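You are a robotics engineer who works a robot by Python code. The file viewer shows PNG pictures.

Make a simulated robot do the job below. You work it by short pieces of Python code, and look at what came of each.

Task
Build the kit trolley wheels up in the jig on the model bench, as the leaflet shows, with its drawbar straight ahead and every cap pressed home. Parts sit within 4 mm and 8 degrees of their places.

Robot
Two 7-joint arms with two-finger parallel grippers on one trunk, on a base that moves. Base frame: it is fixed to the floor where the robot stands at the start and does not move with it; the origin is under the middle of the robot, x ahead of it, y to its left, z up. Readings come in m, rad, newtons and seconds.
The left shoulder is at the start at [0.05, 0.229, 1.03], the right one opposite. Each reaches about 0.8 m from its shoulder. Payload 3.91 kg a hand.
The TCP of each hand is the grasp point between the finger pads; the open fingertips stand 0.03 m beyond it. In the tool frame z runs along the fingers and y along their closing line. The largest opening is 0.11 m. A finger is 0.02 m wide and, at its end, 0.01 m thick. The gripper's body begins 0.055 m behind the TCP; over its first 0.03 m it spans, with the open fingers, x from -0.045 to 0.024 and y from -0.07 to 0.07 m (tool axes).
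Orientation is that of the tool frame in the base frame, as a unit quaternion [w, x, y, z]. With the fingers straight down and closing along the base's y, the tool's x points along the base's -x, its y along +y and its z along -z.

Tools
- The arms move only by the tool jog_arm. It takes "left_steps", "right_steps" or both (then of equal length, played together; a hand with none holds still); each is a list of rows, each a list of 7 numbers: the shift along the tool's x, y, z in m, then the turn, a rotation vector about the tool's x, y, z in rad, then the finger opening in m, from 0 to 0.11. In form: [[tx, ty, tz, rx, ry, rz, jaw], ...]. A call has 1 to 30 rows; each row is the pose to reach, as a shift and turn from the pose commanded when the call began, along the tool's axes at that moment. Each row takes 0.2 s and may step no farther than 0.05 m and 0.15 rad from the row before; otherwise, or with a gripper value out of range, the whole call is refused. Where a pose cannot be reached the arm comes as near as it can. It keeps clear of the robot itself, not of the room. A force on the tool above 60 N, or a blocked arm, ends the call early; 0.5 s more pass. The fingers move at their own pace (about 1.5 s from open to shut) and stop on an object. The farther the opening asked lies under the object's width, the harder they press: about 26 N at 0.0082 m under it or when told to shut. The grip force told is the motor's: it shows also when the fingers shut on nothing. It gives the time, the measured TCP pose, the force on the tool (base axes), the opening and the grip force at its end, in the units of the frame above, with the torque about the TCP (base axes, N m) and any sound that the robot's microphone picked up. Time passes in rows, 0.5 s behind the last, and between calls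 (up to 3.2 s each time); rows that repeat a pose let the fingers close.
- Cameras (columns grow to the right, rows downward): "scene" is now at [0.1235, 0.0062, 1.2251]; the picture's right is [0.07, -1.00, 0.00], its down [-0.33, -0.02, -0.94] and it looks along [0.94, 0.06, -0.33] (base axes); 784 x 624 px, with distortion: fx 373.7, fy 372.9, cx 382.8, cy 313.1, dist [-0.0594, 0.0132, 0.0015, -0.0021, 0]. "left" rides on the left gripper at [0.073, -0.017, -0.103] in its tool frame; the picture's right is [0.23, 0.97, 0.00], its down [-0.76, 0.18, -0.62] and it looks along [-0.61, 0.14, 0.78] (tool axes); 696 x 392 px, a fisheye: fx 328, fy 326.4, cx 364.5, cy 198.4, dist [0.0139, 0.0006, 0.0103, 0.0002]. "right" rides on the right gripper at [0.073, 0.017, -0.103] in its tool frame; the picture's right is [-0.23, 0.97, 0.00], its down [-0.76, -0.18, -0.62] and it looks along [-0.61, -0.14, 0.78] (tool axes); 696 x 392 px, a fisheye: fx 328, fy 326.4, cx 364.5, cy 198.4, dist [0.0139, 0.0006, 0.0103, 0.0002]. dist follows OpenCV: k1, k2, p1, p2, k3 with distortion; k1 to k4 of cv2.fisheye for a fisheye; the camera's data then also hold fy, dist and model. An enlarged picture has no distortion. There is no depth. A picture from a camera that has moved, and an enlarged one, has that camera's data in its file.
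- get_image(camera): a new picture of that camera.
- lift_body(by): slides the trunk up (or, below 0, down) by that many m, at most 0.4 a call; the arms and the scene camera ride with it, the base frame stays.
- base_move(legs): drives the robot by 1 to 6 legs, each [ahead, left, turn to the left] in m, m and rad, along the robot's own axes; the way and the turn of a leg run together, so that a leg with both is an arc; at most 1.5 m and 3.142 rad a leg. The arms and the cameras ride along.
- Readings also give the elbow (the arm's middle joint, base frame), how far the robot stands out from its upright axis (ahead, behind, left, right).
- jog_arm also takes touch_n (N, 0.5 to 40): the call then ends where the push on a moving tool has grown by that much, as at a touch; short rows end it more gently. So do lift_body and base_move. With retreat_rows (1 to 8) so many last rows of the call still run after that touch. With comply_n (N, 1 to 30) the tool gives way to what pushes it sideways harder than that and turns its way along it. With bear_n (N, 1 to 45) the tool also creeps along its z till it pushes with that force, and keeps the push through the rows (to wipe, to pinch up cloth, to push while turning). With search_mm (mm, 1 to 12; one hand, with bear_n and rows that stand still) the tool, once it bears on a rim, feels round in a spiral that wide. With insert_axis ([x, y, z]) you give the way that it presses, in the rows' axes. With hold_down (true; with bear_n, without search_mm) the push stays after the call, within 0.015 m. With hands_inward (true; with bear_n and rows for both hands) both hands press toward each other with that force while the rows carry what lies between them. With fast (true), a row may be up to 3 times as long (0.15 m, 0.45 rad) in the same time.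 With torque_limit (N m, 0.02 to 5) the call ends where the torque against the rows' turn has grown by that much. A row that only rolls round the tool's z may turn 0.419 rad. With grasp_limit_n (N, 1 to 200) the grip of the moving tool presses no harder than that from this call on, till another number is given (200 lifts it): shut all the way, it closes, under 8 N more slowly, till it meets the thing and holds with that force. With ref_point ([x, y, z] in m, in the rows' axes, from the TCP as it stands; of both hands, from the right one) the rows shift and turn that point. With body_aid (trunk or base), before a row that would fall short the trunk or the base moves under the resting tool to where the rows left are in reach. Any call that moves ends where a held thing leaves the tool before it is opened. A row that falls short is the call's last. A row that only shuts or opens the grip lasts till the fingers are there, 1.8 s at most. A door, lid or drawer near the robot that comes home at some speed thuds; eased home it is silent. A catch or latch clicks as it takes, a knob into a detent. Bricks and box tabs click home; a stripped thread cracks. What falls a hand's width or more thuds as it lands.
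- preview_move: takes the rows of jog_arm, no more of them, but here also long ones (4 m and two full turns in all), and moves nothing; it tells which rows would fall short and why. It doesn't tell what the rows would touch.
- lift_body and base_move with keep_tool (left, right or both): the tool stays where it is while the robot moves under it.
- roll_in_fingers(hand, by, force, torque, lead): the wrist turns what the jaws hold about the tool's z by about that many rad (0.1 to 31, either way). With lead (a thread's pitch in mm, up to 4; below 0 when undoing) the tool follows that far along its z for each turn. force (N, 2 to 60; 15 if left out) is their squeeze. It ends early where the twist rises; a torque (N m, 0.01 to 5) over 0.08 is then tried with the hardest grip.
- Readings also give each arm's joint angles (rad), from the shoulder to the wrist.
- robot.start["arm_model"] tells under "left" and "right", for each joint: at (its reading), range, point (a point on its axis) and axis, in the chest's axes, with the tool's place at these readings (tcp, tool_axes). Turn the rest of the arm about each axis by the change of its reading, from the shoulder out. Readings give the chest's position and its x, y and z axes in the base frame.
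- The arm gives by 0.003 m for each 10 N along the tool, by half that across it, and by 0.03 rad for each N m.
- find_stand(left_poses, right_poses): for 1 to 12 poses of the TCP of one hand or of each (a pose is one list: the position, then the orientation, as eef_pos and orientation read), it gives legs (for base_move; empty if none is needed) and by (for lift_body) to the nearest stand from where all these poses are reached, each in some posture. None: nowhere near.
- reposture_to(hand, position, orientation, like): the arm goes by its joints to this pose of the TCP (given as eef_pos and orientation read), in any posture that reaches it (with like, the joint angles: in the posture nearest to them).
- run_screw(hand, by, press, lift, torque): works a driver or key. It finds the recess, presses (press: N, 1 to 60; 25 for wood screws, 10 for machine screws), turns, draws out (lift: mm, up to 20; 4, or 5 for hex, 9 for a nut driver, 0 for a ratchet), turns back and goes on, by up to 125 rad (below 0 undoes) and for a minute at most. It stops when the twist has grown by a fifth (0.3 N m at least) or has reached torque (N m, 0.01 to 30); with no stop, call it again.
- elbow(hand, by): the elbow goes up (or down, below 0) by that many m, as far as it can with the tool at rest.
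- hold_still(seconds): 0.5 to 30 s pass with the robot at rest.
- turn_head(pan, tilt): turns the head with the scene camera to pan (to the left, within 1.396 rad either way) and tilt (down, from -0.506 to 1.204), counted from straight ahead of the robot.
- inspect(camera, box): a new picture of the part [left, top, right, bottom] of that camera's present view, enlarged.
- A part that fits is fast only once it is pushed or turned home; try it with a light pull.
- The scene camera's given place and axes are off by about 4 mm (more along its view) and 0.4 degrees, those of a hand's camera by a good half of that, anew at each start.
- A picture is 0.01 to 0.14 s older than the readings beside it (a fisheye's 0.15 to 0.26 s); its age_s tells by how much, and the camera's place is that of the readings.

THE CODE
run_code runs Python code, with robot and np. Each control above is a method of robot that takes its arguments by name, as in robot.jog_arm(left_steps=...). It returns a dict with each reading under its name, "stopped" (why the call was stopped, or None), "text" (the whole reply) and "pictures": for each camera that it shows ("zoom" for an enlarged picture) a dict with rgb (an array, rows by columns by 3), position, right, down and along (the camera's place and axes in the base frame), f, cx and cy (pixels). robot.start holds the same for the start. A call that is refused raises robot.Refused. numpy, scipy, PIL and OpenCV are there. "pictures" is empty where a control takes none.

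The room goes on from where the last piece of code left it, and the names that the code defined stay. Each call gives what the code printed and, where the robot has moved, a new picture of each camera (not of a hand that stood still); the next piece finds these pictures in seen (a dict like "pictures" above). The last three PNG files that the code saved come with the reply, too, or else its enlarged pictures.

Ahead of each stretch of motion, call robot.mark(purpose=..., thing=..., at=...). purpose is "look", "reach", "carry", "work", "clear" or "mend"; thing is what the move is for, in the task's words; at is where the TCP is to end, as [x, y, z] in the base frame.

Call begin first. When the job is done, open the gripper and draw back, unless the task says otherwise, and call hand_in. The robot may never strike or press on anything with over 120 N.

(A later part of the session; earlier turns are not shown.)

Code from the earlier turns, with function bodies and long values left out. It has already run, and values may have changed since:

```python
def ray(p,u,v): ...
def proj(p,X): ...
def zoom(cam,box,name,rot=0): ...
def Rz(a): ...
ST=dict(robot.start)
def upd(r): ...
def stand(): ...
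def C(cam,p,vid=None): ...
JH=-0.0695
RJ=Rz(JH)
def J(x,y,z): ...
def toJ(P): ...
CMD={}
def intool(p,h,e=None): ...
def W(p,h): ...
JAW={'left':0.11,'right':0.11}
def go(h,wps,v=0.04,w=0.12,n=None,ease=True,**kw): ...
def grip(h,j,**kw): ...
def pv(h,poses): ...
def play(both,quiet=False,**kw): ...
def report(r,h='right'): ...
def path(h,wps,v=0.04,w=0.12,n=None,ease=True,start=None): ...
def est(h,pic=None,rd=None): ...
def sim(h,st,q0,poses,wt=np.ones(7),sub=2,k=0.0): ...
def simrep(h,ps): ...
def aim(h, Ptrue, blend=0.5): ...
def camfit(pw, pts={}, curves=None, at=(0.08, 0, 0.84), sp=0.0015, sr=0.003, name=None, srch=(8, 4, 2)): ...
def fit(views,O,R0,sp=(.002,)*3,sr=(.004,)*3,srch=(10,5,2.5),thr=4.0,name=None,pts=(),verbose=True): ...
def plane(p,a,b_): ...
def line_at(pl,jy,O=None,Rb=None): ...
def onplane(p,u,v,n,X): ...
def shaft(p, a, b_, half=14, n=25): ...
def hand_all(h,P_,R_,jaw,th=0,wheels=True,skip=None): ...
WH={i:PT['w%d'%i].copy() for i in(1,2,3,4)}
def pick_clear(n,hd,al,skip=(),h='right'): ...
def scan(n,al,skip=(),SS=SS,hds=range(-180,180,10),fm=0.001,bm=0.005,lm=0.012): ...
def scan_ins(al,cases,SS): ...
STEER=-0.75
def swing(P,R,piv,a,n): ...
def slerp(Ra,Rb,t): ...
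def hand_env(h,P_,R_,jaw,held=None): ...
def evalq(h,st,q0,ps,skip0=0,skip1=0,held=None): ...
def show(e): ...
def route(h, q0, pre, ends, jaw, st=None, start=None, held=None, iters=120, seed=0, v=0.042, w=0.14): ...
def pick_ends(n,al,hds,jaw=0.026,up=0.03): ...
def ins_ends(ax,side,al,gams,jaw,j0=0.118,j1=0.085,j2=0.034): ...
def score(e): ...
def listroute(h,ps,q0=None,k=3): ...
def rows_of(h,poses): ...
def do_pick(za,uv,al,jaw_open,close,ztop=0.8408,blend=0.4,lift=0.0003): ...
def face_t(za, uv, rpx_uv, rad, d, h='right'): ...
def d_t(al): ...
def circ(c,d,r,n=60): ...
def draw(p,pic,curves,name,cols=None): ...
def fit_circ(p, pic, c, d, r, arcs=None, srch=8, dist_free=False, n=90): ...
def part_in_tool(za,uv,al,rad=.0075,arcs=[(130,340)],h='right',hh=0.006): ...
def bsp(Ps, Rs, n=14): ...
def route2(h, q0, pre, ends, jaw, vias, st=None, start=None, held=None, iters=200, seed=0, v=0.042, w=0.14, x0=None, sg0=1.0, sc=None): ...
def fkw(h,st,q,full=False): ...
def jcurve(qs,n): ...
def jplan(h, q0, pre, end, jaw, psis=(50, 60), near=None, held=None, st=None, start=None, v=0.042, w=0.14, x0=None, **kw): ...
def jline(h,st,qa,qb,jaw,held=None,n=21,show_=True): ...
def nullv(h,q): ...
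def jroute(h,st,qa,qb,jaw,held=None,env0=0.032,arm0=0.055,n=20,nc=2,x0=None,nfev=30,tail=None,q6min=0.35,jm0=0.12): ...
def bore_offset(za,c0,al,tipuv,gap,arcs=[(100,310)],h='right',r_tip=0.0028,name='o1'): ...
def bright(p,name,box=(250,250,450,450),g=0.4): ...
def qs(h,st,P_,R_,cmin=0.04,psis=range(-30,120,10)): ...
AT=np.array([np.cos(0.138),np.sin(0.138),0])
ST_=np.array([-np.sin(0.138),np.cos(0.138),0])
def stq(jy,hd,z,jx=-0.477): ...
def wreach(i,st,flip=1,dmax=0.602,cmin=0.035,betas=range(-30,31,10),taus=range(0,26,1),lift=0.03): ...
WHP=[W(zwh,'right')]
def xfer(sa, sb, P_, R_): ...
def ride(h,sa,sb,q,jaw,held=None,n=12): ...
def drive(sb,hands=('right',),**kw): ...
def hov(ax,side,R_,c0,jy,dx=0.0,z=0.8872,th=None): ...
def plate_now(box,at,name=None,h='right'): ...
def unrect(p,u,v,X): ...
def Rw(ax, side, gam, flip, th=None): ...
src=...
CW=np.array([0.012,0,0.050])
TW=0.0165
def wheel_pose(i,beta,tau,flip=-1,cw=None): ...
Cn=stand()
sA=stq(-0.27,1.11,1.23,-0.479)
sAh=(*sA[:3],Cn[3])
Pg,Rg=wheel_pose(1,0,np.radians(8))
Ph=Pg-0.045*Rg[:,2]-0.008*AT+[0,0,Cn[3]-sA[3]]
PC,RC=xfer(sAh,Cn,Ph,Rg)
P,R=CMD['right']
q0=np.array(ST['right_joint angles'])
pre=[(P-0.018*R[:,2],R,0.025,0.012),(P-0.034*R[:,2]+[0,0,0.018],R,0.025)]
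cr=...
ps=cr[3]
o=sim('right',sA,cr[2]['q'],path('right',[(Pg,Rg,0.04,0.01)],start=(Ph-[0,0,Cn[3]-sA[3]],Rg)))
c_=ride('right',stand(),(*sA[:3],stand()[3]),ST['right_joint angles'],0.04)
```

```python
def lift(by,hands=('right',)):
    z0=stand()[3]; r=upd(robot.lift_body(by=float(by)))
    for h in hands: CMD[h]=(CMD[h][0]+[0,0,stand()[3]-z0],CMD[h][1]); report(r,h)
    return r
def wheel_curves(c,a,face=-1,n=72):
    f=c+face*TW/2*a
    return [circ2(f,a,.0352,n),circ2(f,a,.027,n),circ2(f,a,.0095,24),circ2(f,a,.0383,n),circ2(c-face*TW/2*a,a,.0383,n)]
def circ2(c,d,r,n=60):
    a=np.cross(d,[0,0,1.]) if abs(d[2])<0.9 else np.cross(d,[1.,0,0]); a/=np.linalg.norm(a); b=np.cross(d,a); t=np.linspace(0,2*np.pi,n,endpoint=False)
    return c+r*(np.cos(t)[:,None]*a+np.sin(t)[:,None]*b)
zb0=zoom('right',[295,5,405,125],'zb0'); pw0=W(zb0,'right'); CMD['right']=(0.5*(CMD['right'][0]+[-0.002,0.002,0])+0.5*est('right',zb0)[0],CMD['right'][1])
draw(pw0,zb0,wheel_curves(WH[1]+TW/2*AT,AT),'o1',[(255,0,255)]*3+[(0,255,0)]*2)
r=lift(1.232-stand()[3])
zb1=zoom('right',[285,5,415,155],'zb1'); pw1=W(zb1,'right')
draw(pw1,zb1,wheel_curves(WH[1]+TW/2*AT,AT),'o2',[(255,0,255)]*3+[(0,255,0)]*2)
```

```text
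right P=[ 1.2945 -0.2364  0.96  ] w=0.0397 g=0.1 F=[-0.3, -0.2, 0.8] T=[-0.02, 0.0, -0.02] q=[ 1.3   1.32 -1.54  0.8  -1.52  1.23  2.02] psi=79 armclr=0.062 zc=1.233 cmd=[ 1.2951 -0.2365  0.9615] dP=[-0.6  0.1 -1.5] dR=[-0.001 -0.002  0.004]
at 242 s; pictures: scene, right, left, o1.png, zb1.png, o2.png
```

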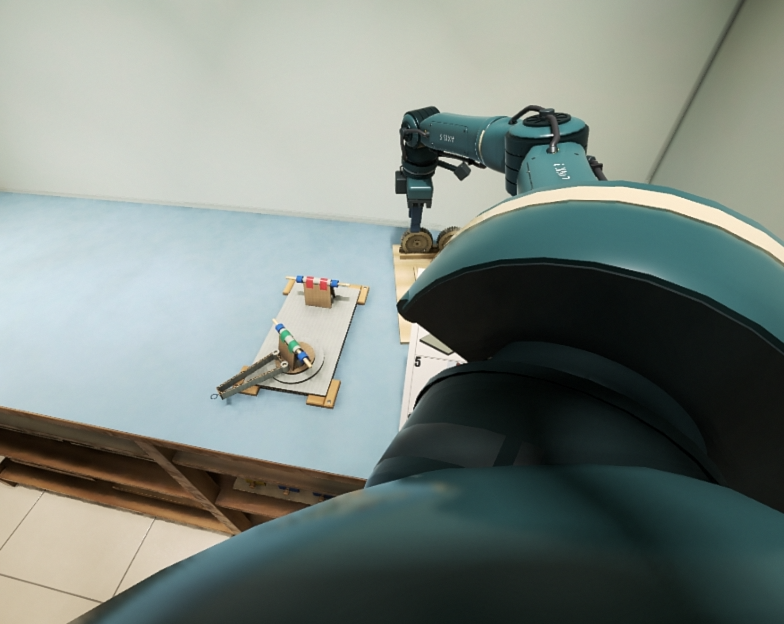

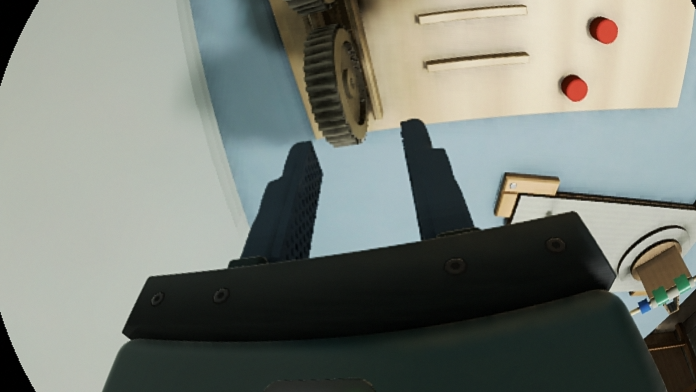

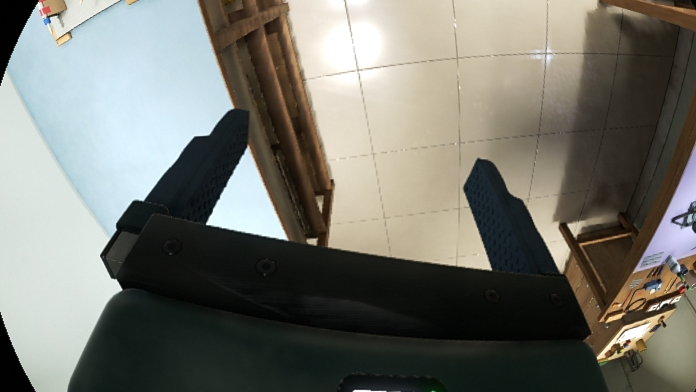

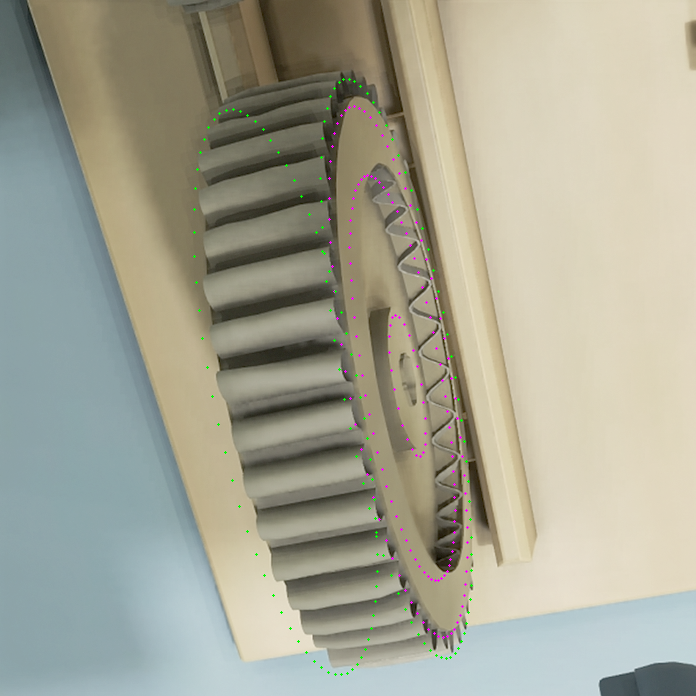

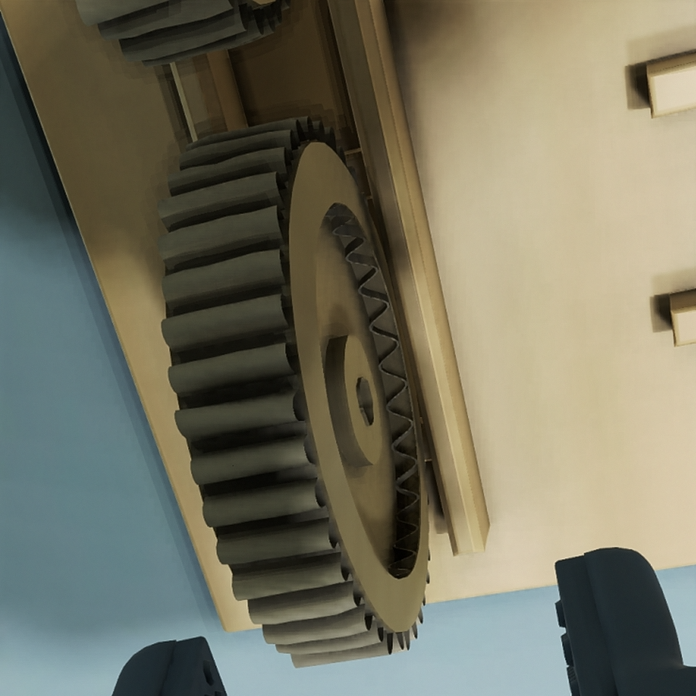

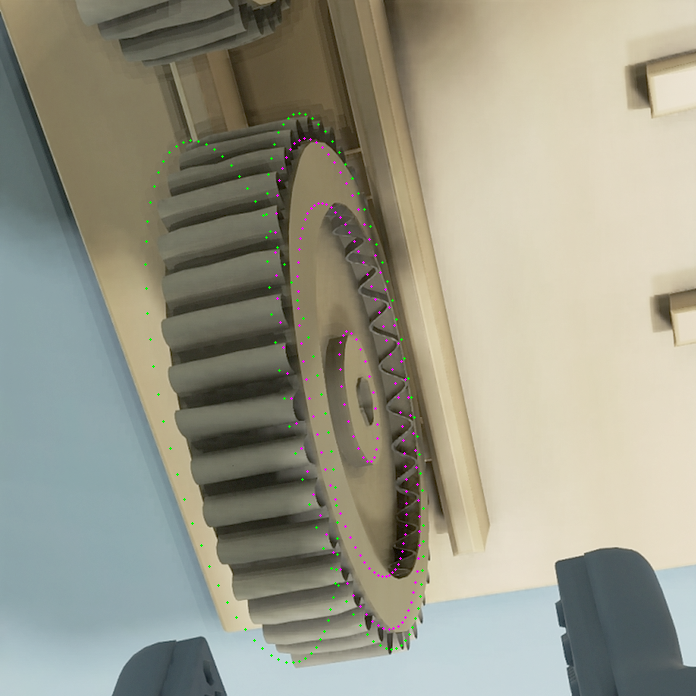

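```python
src='''
TW=0.016; R_OUT=0.0352; R_IN=0.027
def frame_of(a):
    a=np.array(a,float)/np.linalg.norm(a); u=np.array([0,0,1.]) if abs(a[2])<0.9 else np.array([1.,0,0]); b=np.cross(u,a); b/=np.linalg.norm(b); return np.stack([a,b,np.cross(a,b)],1)
def ring(r,x,n=90,a0=0,a1=360):
    t=np.radians(np.linspace(a0,a1,n)); return np.stack([np.full(n,x),r*np.cos(t),r*np.sin(t)],1)
def wheel_fit(ps,c,a,name=None,sp=0.002,sr=0.01,srch=(8,4,2),thr=2.0,hub=False):
    Rb=frame_of(a); views=[]
    for p in ps:
        s=np.sign((p['position']-c)@Rb[:,0]); cs=[ring(R_OUT,s*TW/2),ring(R_IN,s*TW/2)]
        if hub: cs.append(ring(0.0095,s*(TW/2-0.0005),30))
        views.append((p,cs))
    O,R_=fit(views,c,Rb,sp=(sp,)*3,sr=(sr,)*3,srch=srch,thr=thr,name=name); return O,R_[:,0]
'''
exec(src)
cA=WH[1]+(TW/2-0.0012)*AT
c_0,a_0=wheel_fit([pw0],cA-0.001*ST_,AT); c_1,a_1=wheel_fit([pw1],cA,AT,name='o1')
for c_,a_ in ((c_0,a_0),(c_1,a_1)): print(c_,np.round([(c_-WH[1])@AT,(c_-WH[1])@ST_,c_[2]],4),a_,AT)
for p in WHP[3:5]:
    c_,a_=wheel_fit([p],WH[1]+TW/2*AT,AT); print(c_,np.round([(c_-WH[1])@AT,(c_-WH[1])@ST_,c_[2]],4),a_)
```

```text
fit [-0.33 -0.27  0.92 -0.31  2.13  1.83] n 92 med 0.46 in<1px 79 pts []
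fit [-0.99  0.56  0.19 -0.82  5.91  9.31] n 100 med 0.51 in<1px 75 pts []
[ 1.3184 -0.2464  0.8687] [ 0.0064 -0.0012  0.8687] [ 0.9902  0.1394 -0.0022] [0.9905 0.1376 0.    ]
[ 1.3176 -0.2446  0.868 ] [0.0059 0.0007 0.868 ] [ 0.9892  0.1468 -0.006 ] [0.9905 0.1376 0.    ]
fit [-0.92 -0.37  0.34 -1.27  9.28 10.26] n 117 med 0.61 in<1px 89 pts []
[ 1.3189 -0.2454  0.8681] [ 0.007  -0.0002  0.8681] [ 0.989   0.1477 -0.0094]
fit [-0.93  0.22 -0.04 -0.45  3.11 11.69] n 116 med 0.55 in<1px 88 pts []
[ 1.3189 -0.2448  0.8678] [0.0071 0.0003 0.8678] [ 0.9888  0.1491 -0.0031]
at 242 s; pictures: o1.png
```

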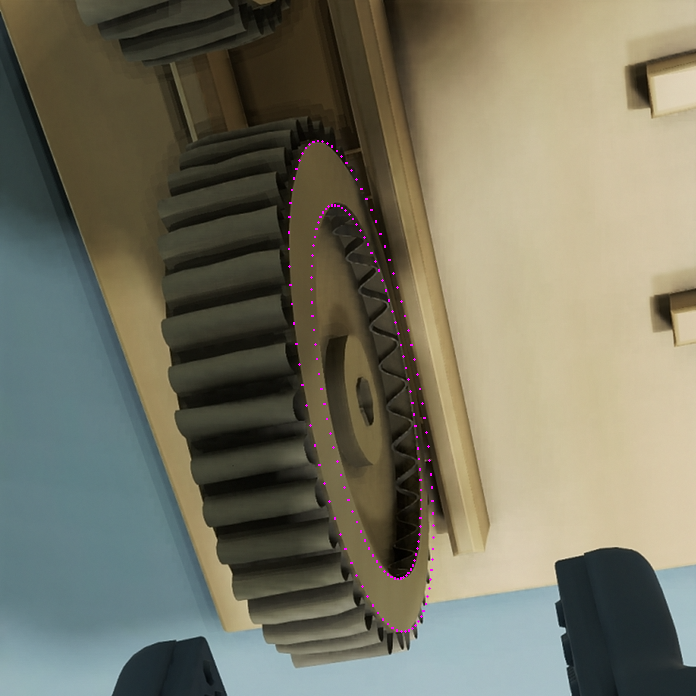

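```python
AT=np.array([np.cos(0.143),np.sin(0.143),0]); ST_=np.array([-np.sin(0.143),np.cos(0.143),0])
WH[1]=np.array([1.3179,-0.245,0.868])-TW/2*AT
Pg,Rg=wheel_pose(1,0,np.radians(7.5)); seen['right']=zb1; Pc=aim('right',Pg,0.4); print(Pg,Pc)
ps=path('right',[(Pc-0.02*Rg[:,2]+0.003*AT,Rg,0.048,0.012),(Pc,Rg,0.046,0.007)]); simrep('right',ps); pv('right',ps)
r=play({'right':ps})
zb2=zoom('right',[270,20,430,220],'zb2'); pw2=W(zb2,'right'); c_2,a_2=wheel_fit([pw2],c_1,a_1,name='o1',srch=(12,6,3,2))
Pe,Re=est('right',zb2); print(c_2,'in tool',(c_2-Pe)@Re,a_2@Re,'plan',(WH[1]+TW/2*AT-Pg)@Rg)
```

```text
[ 1.3056 -0.2346  0.9173] [ 1.3059 -0.2348  0.918 ]
sim n=8 end q=[ 1.2   1.19 -1.53  0.57 -1.43  1.17  1.9 ] psi 75..79 end 75  min arm 0.044 hand 0.064 err 0.0001
every row is in reach
right P=[ 1.3056 -0.2347  0.9164] w=0.0460 g=0.1 F=[-0.6, -0.1, 0.5] T=[-0.01, -0.02, -0.02] q=[ 1.19  1.18 -1.52  0.55 -1.42  1.17  1.88] psi=75 armclr=0.042 zc=1.233 cmd=[ 1.3059 -0.2348  0.918 ] dP=[-0.3  0.1 -1.6] dR=[-0.003  0.002  0.003]
fit [ 0.2  -0.58 -0.68 -0.27  1.67 -5.04] n 107 med 0.44 in<1px 93 pts []
[ 1.3179 -0.2452  0.8673] in tool [ 0.0118 -0.0042  0.0497] [ 0.0034 -0.9905  0.1377] plan [ 0.012  -0.0042  0.0503]
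at 244 s; pictures: scene, right, zb2.png, o1.png
```

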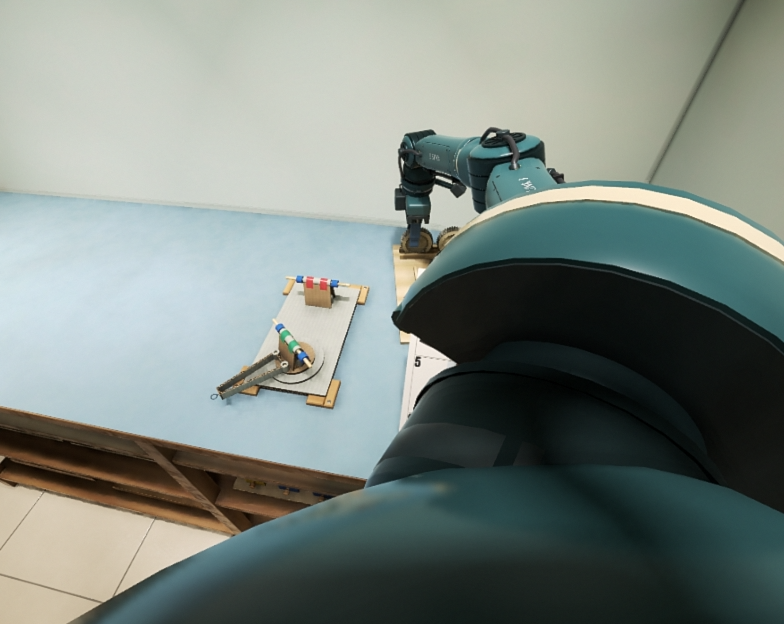

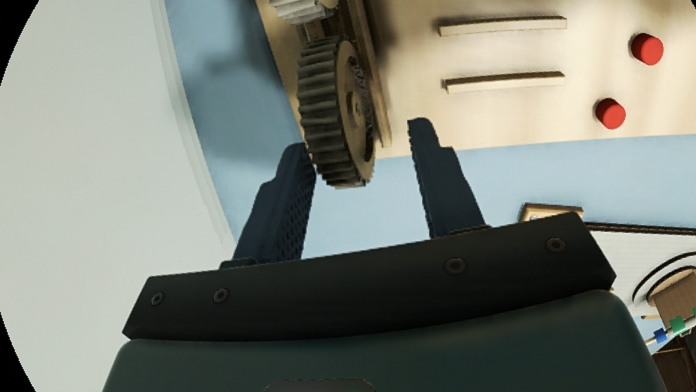

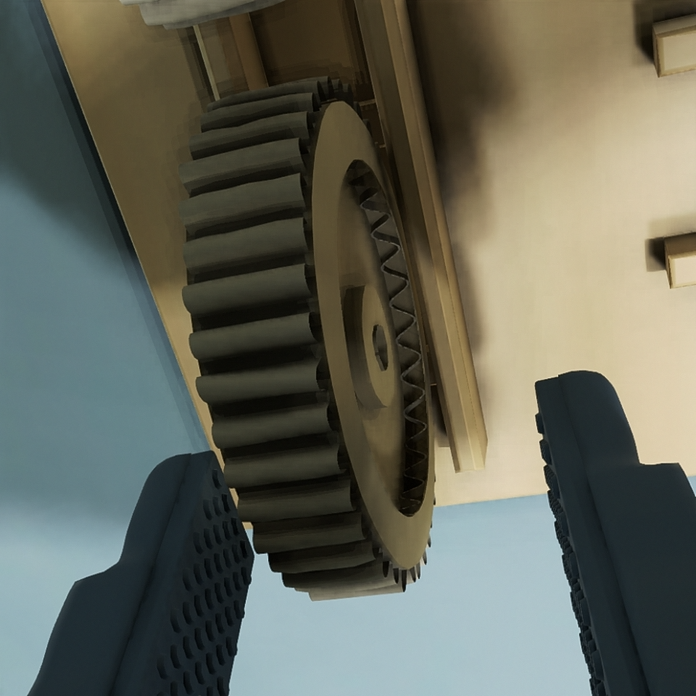

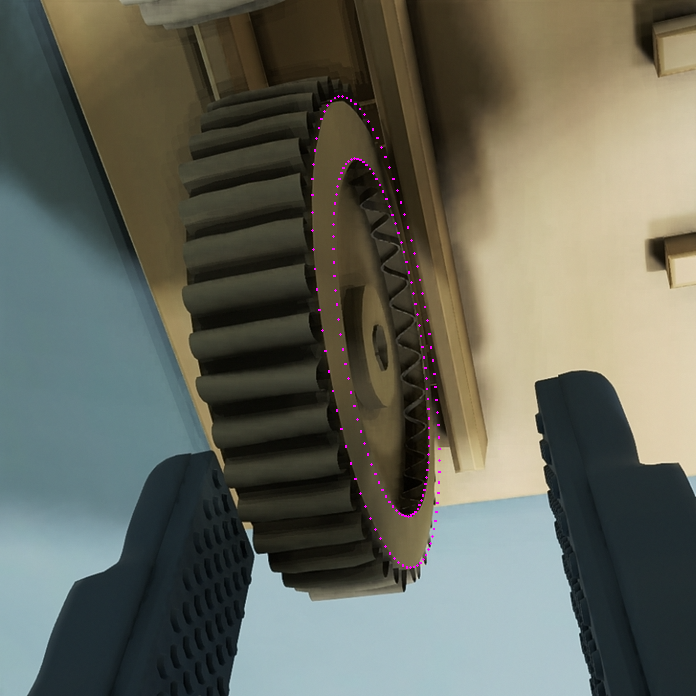

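```python
r=grip('right',0.009)
zb3=zoom('right',[270,20,430,220],'zb3'); zs=zoom('scene',[385,205,455,265],'zs')
```

```text
right P=[ 1.3068 -0.2346  0.9149] w=0.0180 g=25.8 F=[1.2, 0.0, 0.5] T=[0.03, -0.14, -0.1] q=[ 1.19  1.18 -1.52  0.55 -1.43  1.16  1.89] psi=75 armclr=0.042 zc=1.233 cmd=[ 1.3059 -0.2348  0.918 ] dP=[ 0.9  0.2 -3.1] dR=[-0.001 -0.002 -0.001]
at 244 s; pictures: scene, right, zb3.png, zs.png
```

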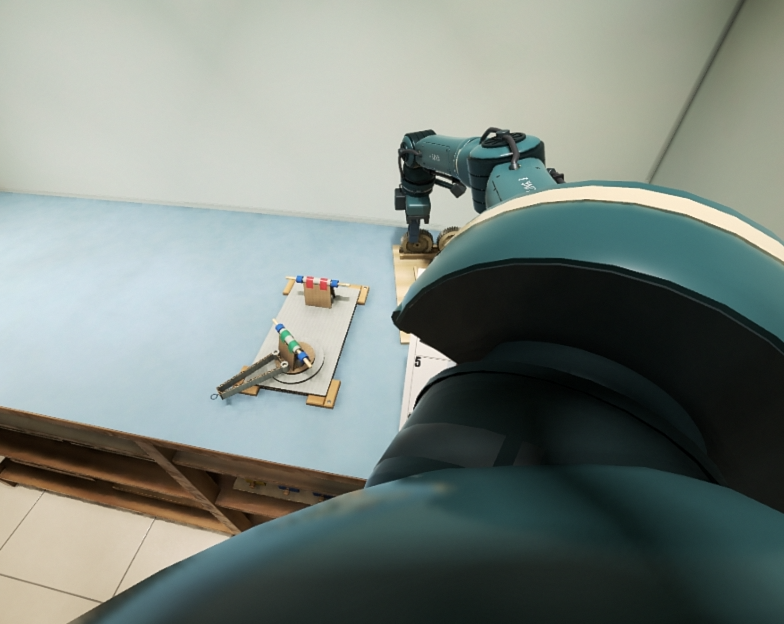

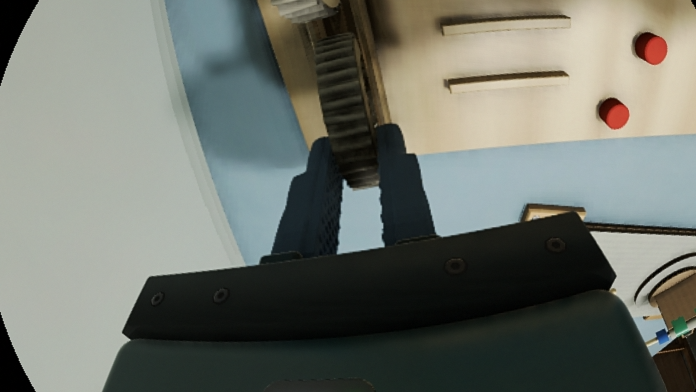

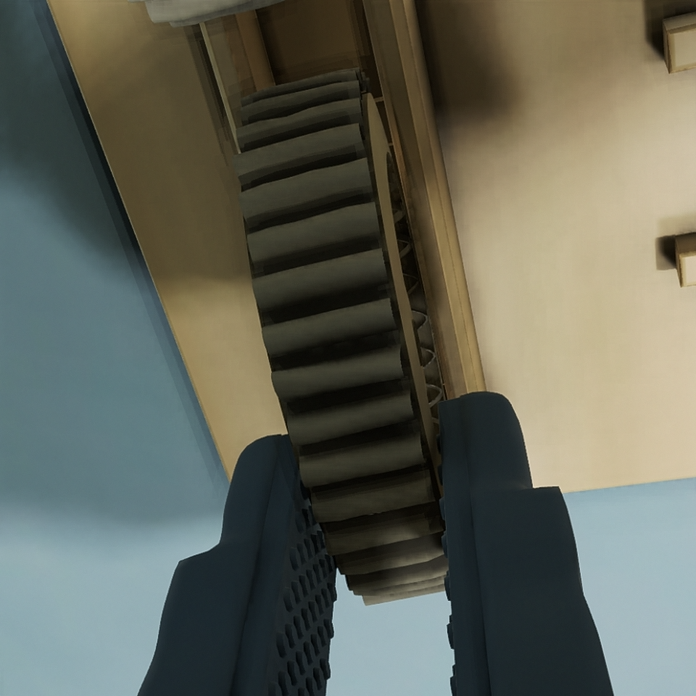

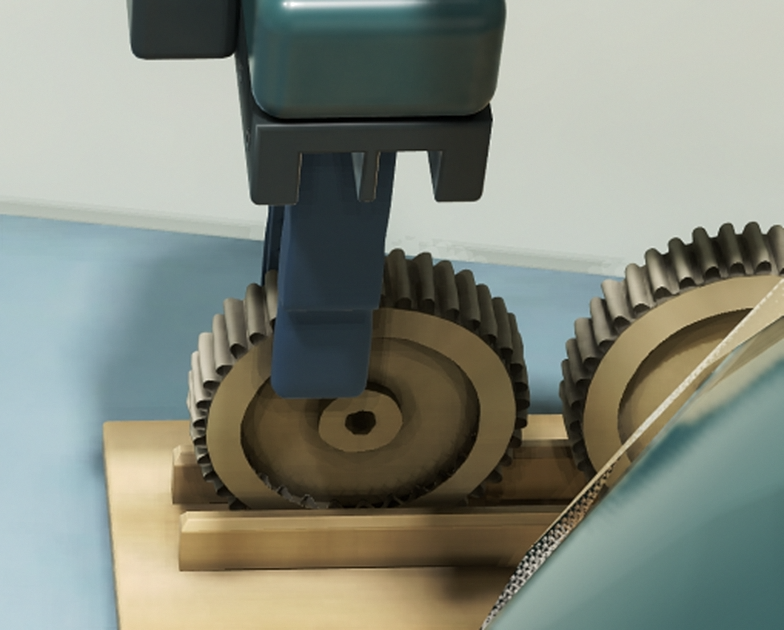

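```python
P,R=CMD['right']; gW=np.radians(15); Rh=Rw('R',1,gW,1)
robot.mark(purpose='carry',thing='wheel onto the rear axle, left end',at=[float(x) for x in hov('R',1,Rh,CW,0.049)])
r=go('right',[(P+[0,0,0.012],R,None,0.004),(P+[0,0,0.028]-0.002*AT,R,None,0.006)],touch_n=8)
zb4=zoom('right',[270,20,430,220],'zb4'); zs=zoom('scene',[385,195,455,265],'zs')
```

```text
right P=[ 1.3029 -0.2355  0.9437] w=0.0179 g=25.0 F=[-0.3, -0.1, -0.5] T=[-0.02, -0.02, -0.03] q=[ 1.26  1.24 -1.52  0.65 -1.48  1.22  1.94] psi=79 armclr=0.052 zc=1.233 cmd=[ 1.3039 -0.2351  0.946 ] dP=[-1.  -0.4 -2.3] dR=[-0.004  0.     0.003]
at 247 s; pictures: scene, right, zb4.png, zs.png
```

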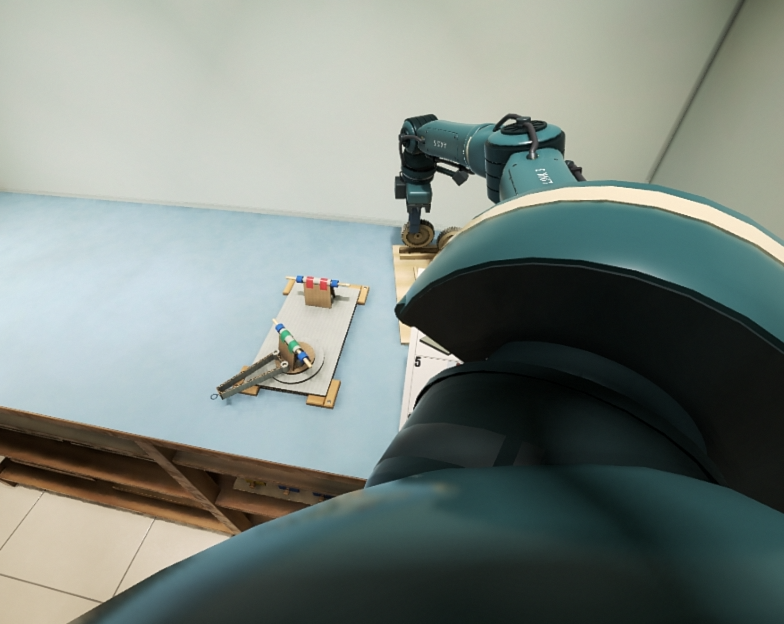

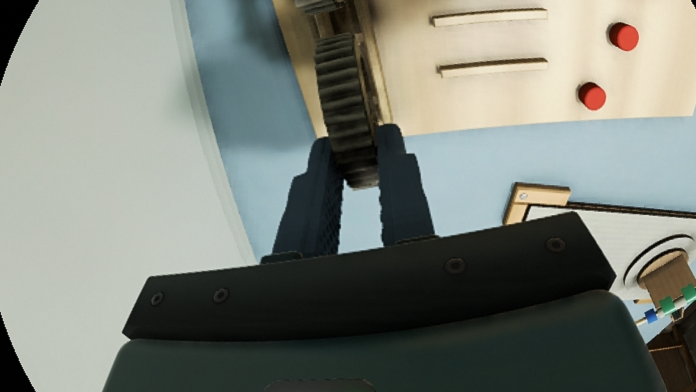

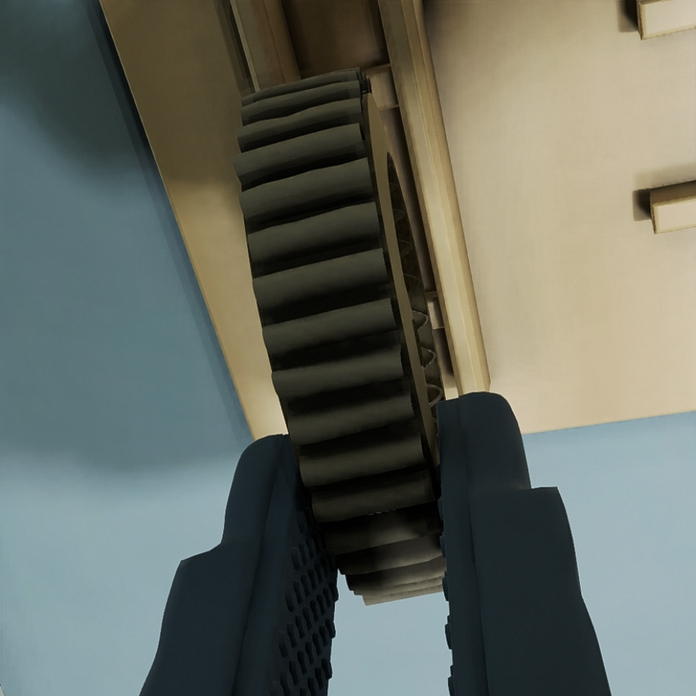

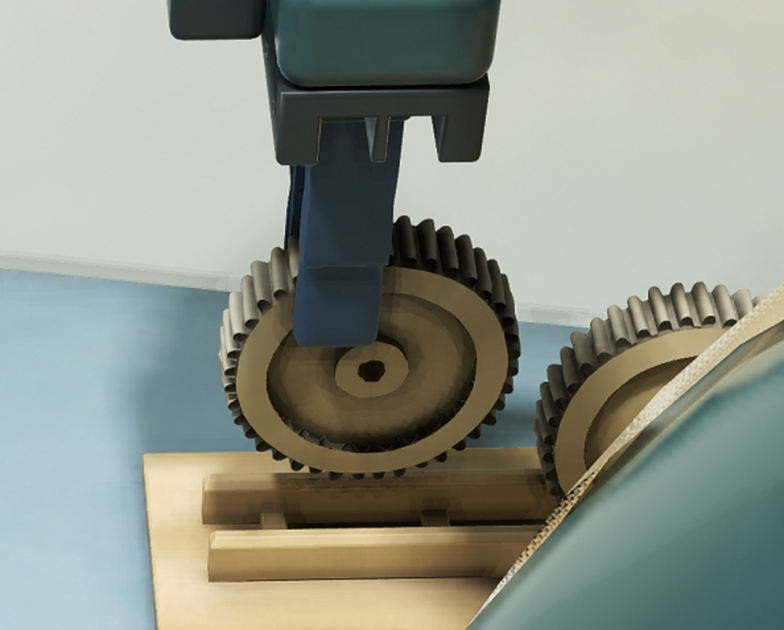

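```python
TW=0.018; WHall=dict(WH); WH.pop(1,None)
def held_wheel(c): return np.vstack([circ2(c+[0,s*0.009,0],np.array([0,1.,0]),0.039,14) for s in (1,-1)])
cw=np.array([0.0118,0,0.0497]); held=held_wheel(cw)
def wheel_end(ax,side,Rh,cw,jaw=0.009,j=0.0855):
    return ([(hov(ax,side,Rh,cw,j+0.022,z=0.905),Rh,jaw),(hov(ax,side,Rh,cw,j+0.012,z=0.8878),Rh,jaw,0.01),(hov(ax,side,Rh,cw,j,z=0.8875),Rh,jaw,0.004)],[(hov(ax,side,Rh,cw,0.065),Rh,jaw),(hov(ax,side,Rh,cw,0.049),Rh,jaw)],(ax,side))
P,R=CMD['right']; q0=np.array(ST['right_joint angles'])
pre=[(P+[-0.01,0.006,0.008],R,0.009)]
cr=jplan('right',q0,pre,wheel_end('R',1,Rh,cw),0.009,psis=(70,),near=np.array([1.8,0.7,-2.4,1.2,-1.5,1.,1.7]),held=held,nfev=20)
listroute('right',cr[3],k=2)
```

```text
jroute cost 0.43 env 0.029 arm 0.054 len 0.37 qend [ 1.44  0.8  -1.69  1.08 -1.82  1.32  1.53]
   ('R', 1) 70 score 24.2 n=18 arm=0.046 armend=0.053 env=0.032 err=0.0 jm=0.676 jmend=0.713 dq=0.138 psi=81.318 q=[ 1.396  0.991 -1.687  1.338 -1.878  1.294  1.61 ] q4=0.791 q6=1.294
0 [ 1.292 -0.224  0.956] z [ 0.12  0.03 -0.99] q [ 1.29  1.29 -1.53  0.79 -1.52  1.24  2.02] psi 80 arm 0.060 env 0.081
2 [ 1.266 -0.15   0.975] z [ 0.09  0.09 -0.99] q [ 1.36  1.22 -1.5   0.86 -1.53  1.29  1.95] psi 85 arm 0.062 env 0.109
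4 [ 1.242 -0.075  0.981] z [ 0.15  0.1  -0.98] q [ 1.4   1.11 -1.52  0.91 -1.62  1.27  1.87] psi 86 arm 0.061 env 0.101
6 [ 1.215 -0.013  0.978] z [ 0.21  0.1  -0.97] q [ 1.42  0.99 -1.56  0.94 -1.72  1.24  1.79] psi 86 arm 0.058 env 0.077
8 [1.179 0.033 0.97 ] z [ 0.26  0.08 -0.96] q [ 1.43  0.89 -1.6   0.99 -1.8   1.24  1.69] psi 85 arm 0.055 env 0.056
10 [1.135 0.057 0.957] z [ 0.27  0.03 -0.96] q [ 1.43  0.82 -1.64  1.05 -1.84  1.29  1.58] psi 84 arm 0.053 env 0.039
12 [1.114 0.053 0.941] z [ 0.26 -0.02 -0.97] q [ 1.41  0.81 -1.67  1.1  -1.84  1.31  1.54] psi 83 arm 0.049 env 0.029
14 [1.113 0.044 0.933] z [ 0.26 -0.02 -0.97] q [ 1.4   0.84 -1.67  1.13 -1.85  1.3   1.55] psi 82 arm 0.047 env 0.020
16 [1.113 0.037 0.932] z [ 0.26 -0.02 -0.97] q [ 1.4   0.86 -1.68  1.17 -1.85  1.3   1.56] psi 82 arm 0.048 env 0.018
17 [1.113 0.036 0.932] z [ 0.26 -0.02 -0.97] q [ 1.4   0.87 -1.68  1.17 -1.85  1.3   1.57] psi 82 arm 0.048 env 0.018
at 247 s; pictures: none, as the robot has not moved
```

```python
pv('right',cr[3]); r=play({'right':cr[3]})
zj=zoom('scene',[190,250,390,420],'zj'); zs=zoom('scene',[250,245,340,315],'zs'); za=zoom('right',[300,20,480,200],'za')
```

```text
every row is in reach
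right P=[1.1134 0.0345 0.9298] w=0.0179 g=25.4 F=[-0.9, 0.5, -0.3] T=[0.0, -0.01, 0.01] q=[ 1.4   0.86 -1.68  1.16 -1.85  1.29  1.55] psi=82 armclr=0.046 zc=1.231 cmd=[1.1127 0.0359 0.9325] dP=[ 0.7 -1.4 -2.7] dR=[-0.003  0.005  0.004]
at 250 s; pictures: scene, right, zj.png, zs.png, za.png
```

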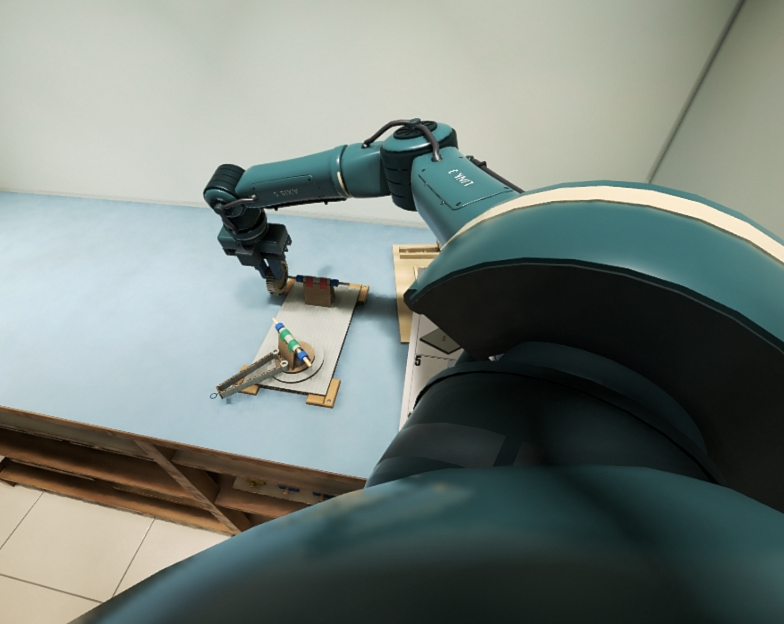

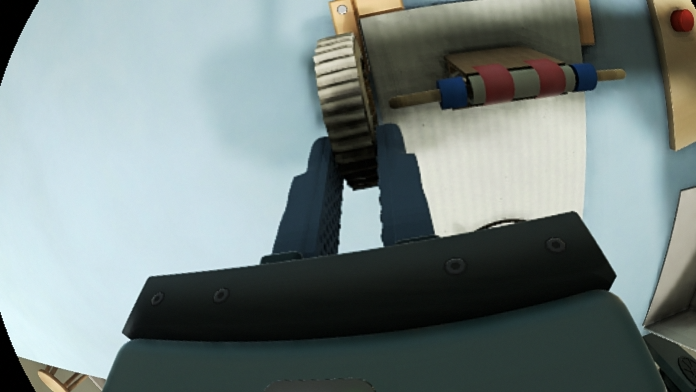

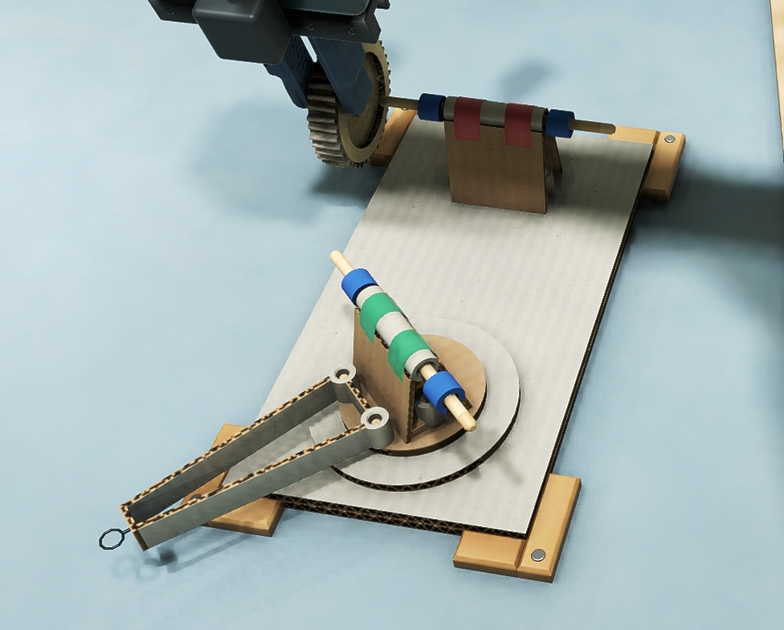

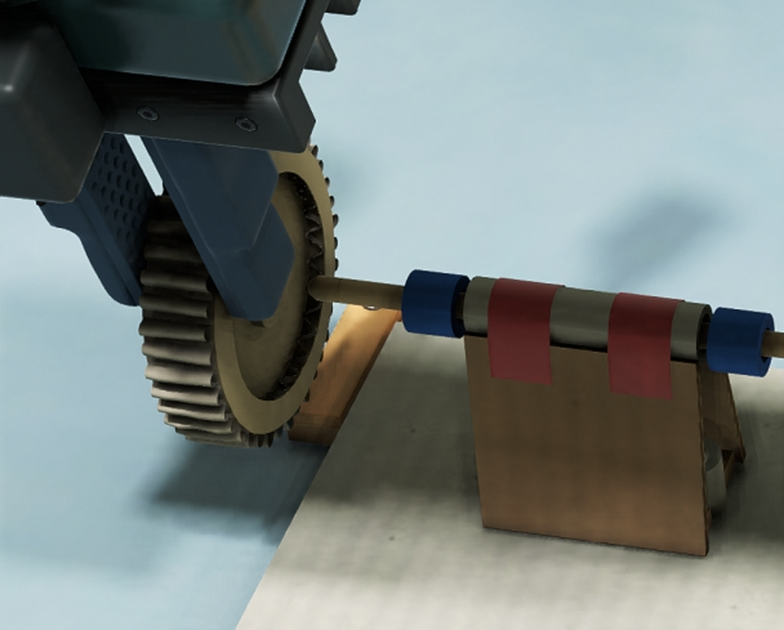

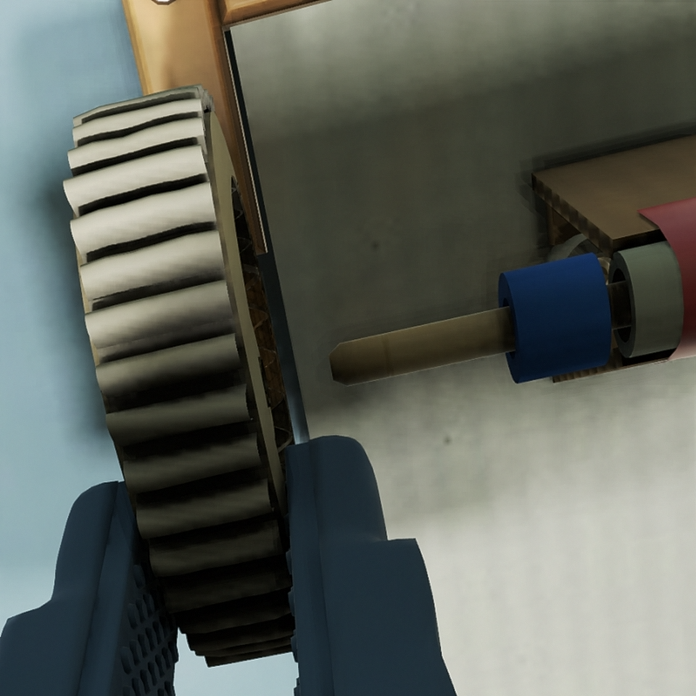

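```python
fs=camfit(C('scene',zj)); ps_=fs(C('scene',zs))
Pt,Rt_,fw=plate_now([340,0,640,260],(0.14,0.02,0.86),'o2'); pa=fw(W(za,'right'))
a1,b1=shaft(zs,(328,290),(395,296),half=18); a2,b2=shaft(za,(360,360),(495,331),half=30)
pl=[plane(ps_,a1,b1),plane(pa,a2,b2)]; print('axle',line_at(pl,0.045),line_at(pl,0.066))
print('tip',toJ(onplane(pa,331,366,RJ[:,2],J(0,0,0.8875))))
print('wheel by hand cam',toJ(Pt+Rt_@cw),Rt_[:,1]@RJ)
c_,a_=wheel_fit([ps_],Pt+Rt_@cw,Rt_[:,1],name='o1',sp=0.0015,sr=0.003); print('wheel by head',toJ(c_),a_@RJ)
pt2=intool(zb2,'right'); pt4=intool(zb4,'right')
def ang(p,u,v): o,d=ray(p,u,v); return np.arctan2(d[0],d[2])
for nm,p,pts in (('pre',pt2,((328,77),(405,590),(380,347))),('held',pt4,((358,68),(445,590))),('now',intool(za,'right'),((198,86),(293,652)))):
    A=[ang(p,*x) for x in pts]; print(nm,np.round(A,4),'mid %.4f half %.4f'%((A[0]+A[1])/2,(A[0]-A[1])/2),'dist',0.0383/np.sin((A[0]-A[1])/2), p['position'])
o=pt2['position']; print('cw dir',np.arctan2(cw[0]-o[0],cw[2]-o[2]),np.hypot(cw[0]-o[0],cw[2]-o[2]))
```

```text
fit [-2.12 -0.86  1.96  3.48  2.05  1.19] n 285 med 0.06 in<1px 281 pts []
fit [-0.76 -1.11  0.57  0.69  4.45  1.5 ] n 142 med 0.09 in<1px 141 pts []
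shaft width [23.5 25.5 25.2] scatter 0.27
shaft width [42.8 43.8 44. ] scatter 0.12
axle [0.1598 0.045  0.8873] [0.1599 0.066  0.8873]
tip [0.16   0.0673 0.8875]
wheel by hand cam [0.1604 0.0854 0.8841] [ 0.0023 -1.      0.0042]
fit [-1.13 -0.81  2.42 -1.42  0.07 -8.47] n 105 med 0.40 in<1px 95 pts []
wheel by head [0.1594 0.0845 0.8865] [-0.0062 -1.      0.0056]
pre [-0.1519 -0.6221 -0.3857] mid -0.3870 half 0.2351 dist 0.16441232196354796 [ 0.0733  0.0202 -0.1031]
held [-0.1511 -0.6294] mid -0.3902 half 0.2392 dist 0.16168012710452034 [ 0.0733  0.0202 -0.1031]
now [-0.1519 -0.6312] mid -0.3915 half 0.2397 dist 0.1613551444327514 [ 0.0733  0.0202 -0.1031]
cw dir -0.3828390325066771 0.16468186548355815
at 250 s; pictures: zw.png, o2.png, o1.png
```

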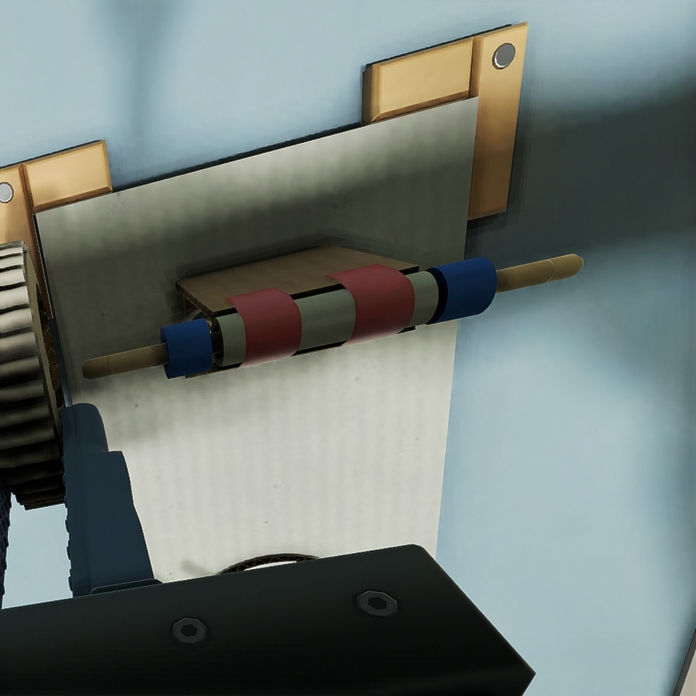

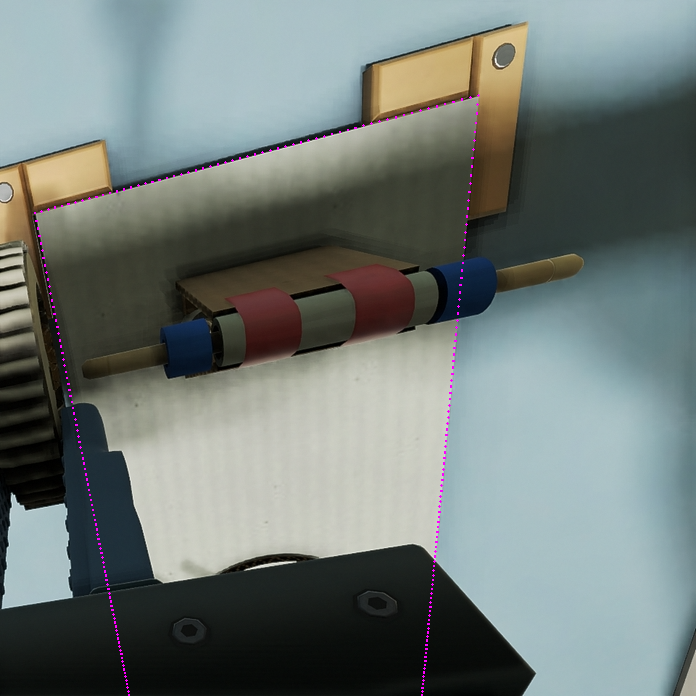

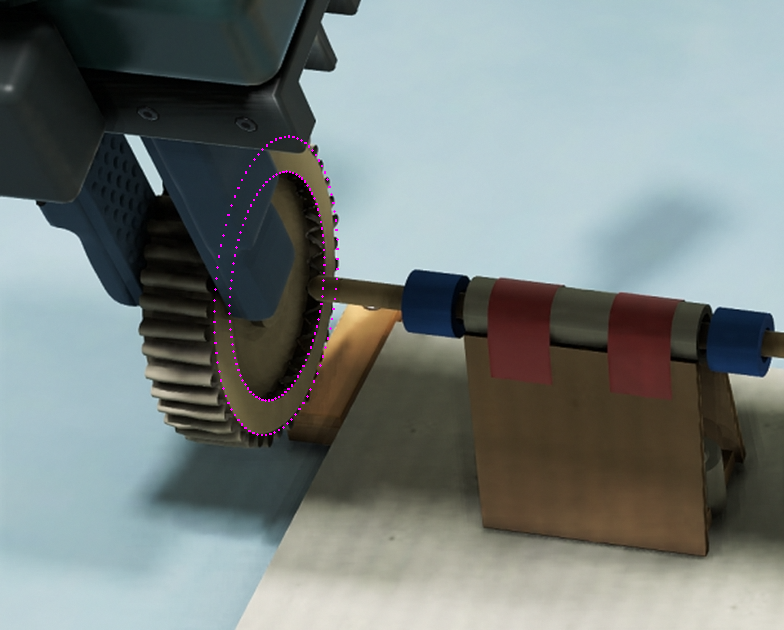

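```python
cw=np.array([0.01186,0,0.0467])
src='''
def wheel_meas(ax,side,sbox,hbox,pbox,seg_s,seg_h,jbox=[190,250,390,420],tip=None,th=None,name='o1'):
    global zs,za,ps_,pa,Pt,Rt_,fs,fw
    t=(STEER if th is None else th) if ax=='F' else 0.0; Rb=Rz(JH+t); O=J(0 if ax=='F' else 0.1594,0,0)
    zj=zoom('scene',jbox,'zj'); fs=camfit(C('scene',zj)); zs=zoom('scene',sbox,'zs'); ps_=fs(C('scene',zs))
    Pt,Rt_,fw=plate_now(pbox,tuple(toJ(O+Rb@[0,side*0.03,0.86]))); za=zoom('right',hbox,'za'); pa=fw(W(za,'right'))
    ch=(Pt+Rt_@cw-O)@Rb; c_,a_=wheel_fit([ps_],Pt+Rt_@cw,Rt_[:,1],name=name,sp=0.0015,sr=0.003); cs=(c_-O)@Rb
    print('wheel by hand',ch,Rt_[:,1]@Rb,'by head',cs)
    def seg_(p,js): return [proj(p,O+Rb@[0.0004 if ax=='R' else 0.0,side*j,0.8873])[0] for j in js]
    pl=[]
    for p,js,wd in ((ps_,seg_s,None),(pa,seg_h,None)):
        if js is None: continue
        a,b=seg_(p,js); hw=0.0046*p['f']/np.linalg.norm(p['position']-(O+Rb@[0,side*js[0],0.8873])); pl.append(plane(p,*shaft(p,a,b,half=hw)))
    if len(pl)==2: ax_=line_at(pl,side*0.066,O,Rb); print('axle',ax_,line_at(pl,side*0.045,O,Rb))
    else: ax_=None
    return ch,cs,ax_,pl
'''
exec(src)
P,R=CMD['right']
P1=P+RJ@np.array([0.0003,-0.003,0.0006]); P2=P1+RJ@np.array([0,-0.004,0])
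r=go('right',[(P1,R,None,0.003),(P2,R,None,0.002)])
m=wheel_meas('R',1,[250,245,340,315],[300,20,480,200],[340,0,640,260],(0.045,0.062),(0.045,0.063))
```

```text
right P=[1.1126 0.0279 0.9307] w=0.0179 g=25.4 F=[0.1, -0.4, -0.6] T=[0.01, 0.0, -0.04] q=[ 1.4   0.89 -1.68  1.2  -1.85  1.3   1.56] psi=81 armclr=0.050 zc=1.231 cmd=[1.1125 0.0289 0.9331] dP=[ 0.1 -1.  -2.4] dR=[-0.003  0.005  0.004]
fit [-2.08 -0.9   1.95  3.67  1.91  1.14] n 281 med 0.05 in<1px 278 pts []
fit [-0.88  0.88  3.97  0.09  4.21  1.88] n 151 med 0.09 in<1px 144 pts []
fit [-1.06 -0.7  -0.78 -1.27  0.08 -1.45] n 55 med 0.65 in<1px 38 pts []
wheel by hand [0.     0.0767 0.8845] [ 0.0016 -1.      0.0035] by head [-0.001   0.0759  0.8838]
shaft width [25.  28.8 26.2] scatter 0.27
shaft width [43.2 42.8 41. ] scatter 0.11
axle [0.0015 0.066  0.8863] [0.0013 0.045  0.8865]
at 252 s; pictures: scene, right, zw.png, za.png, o1.png
```

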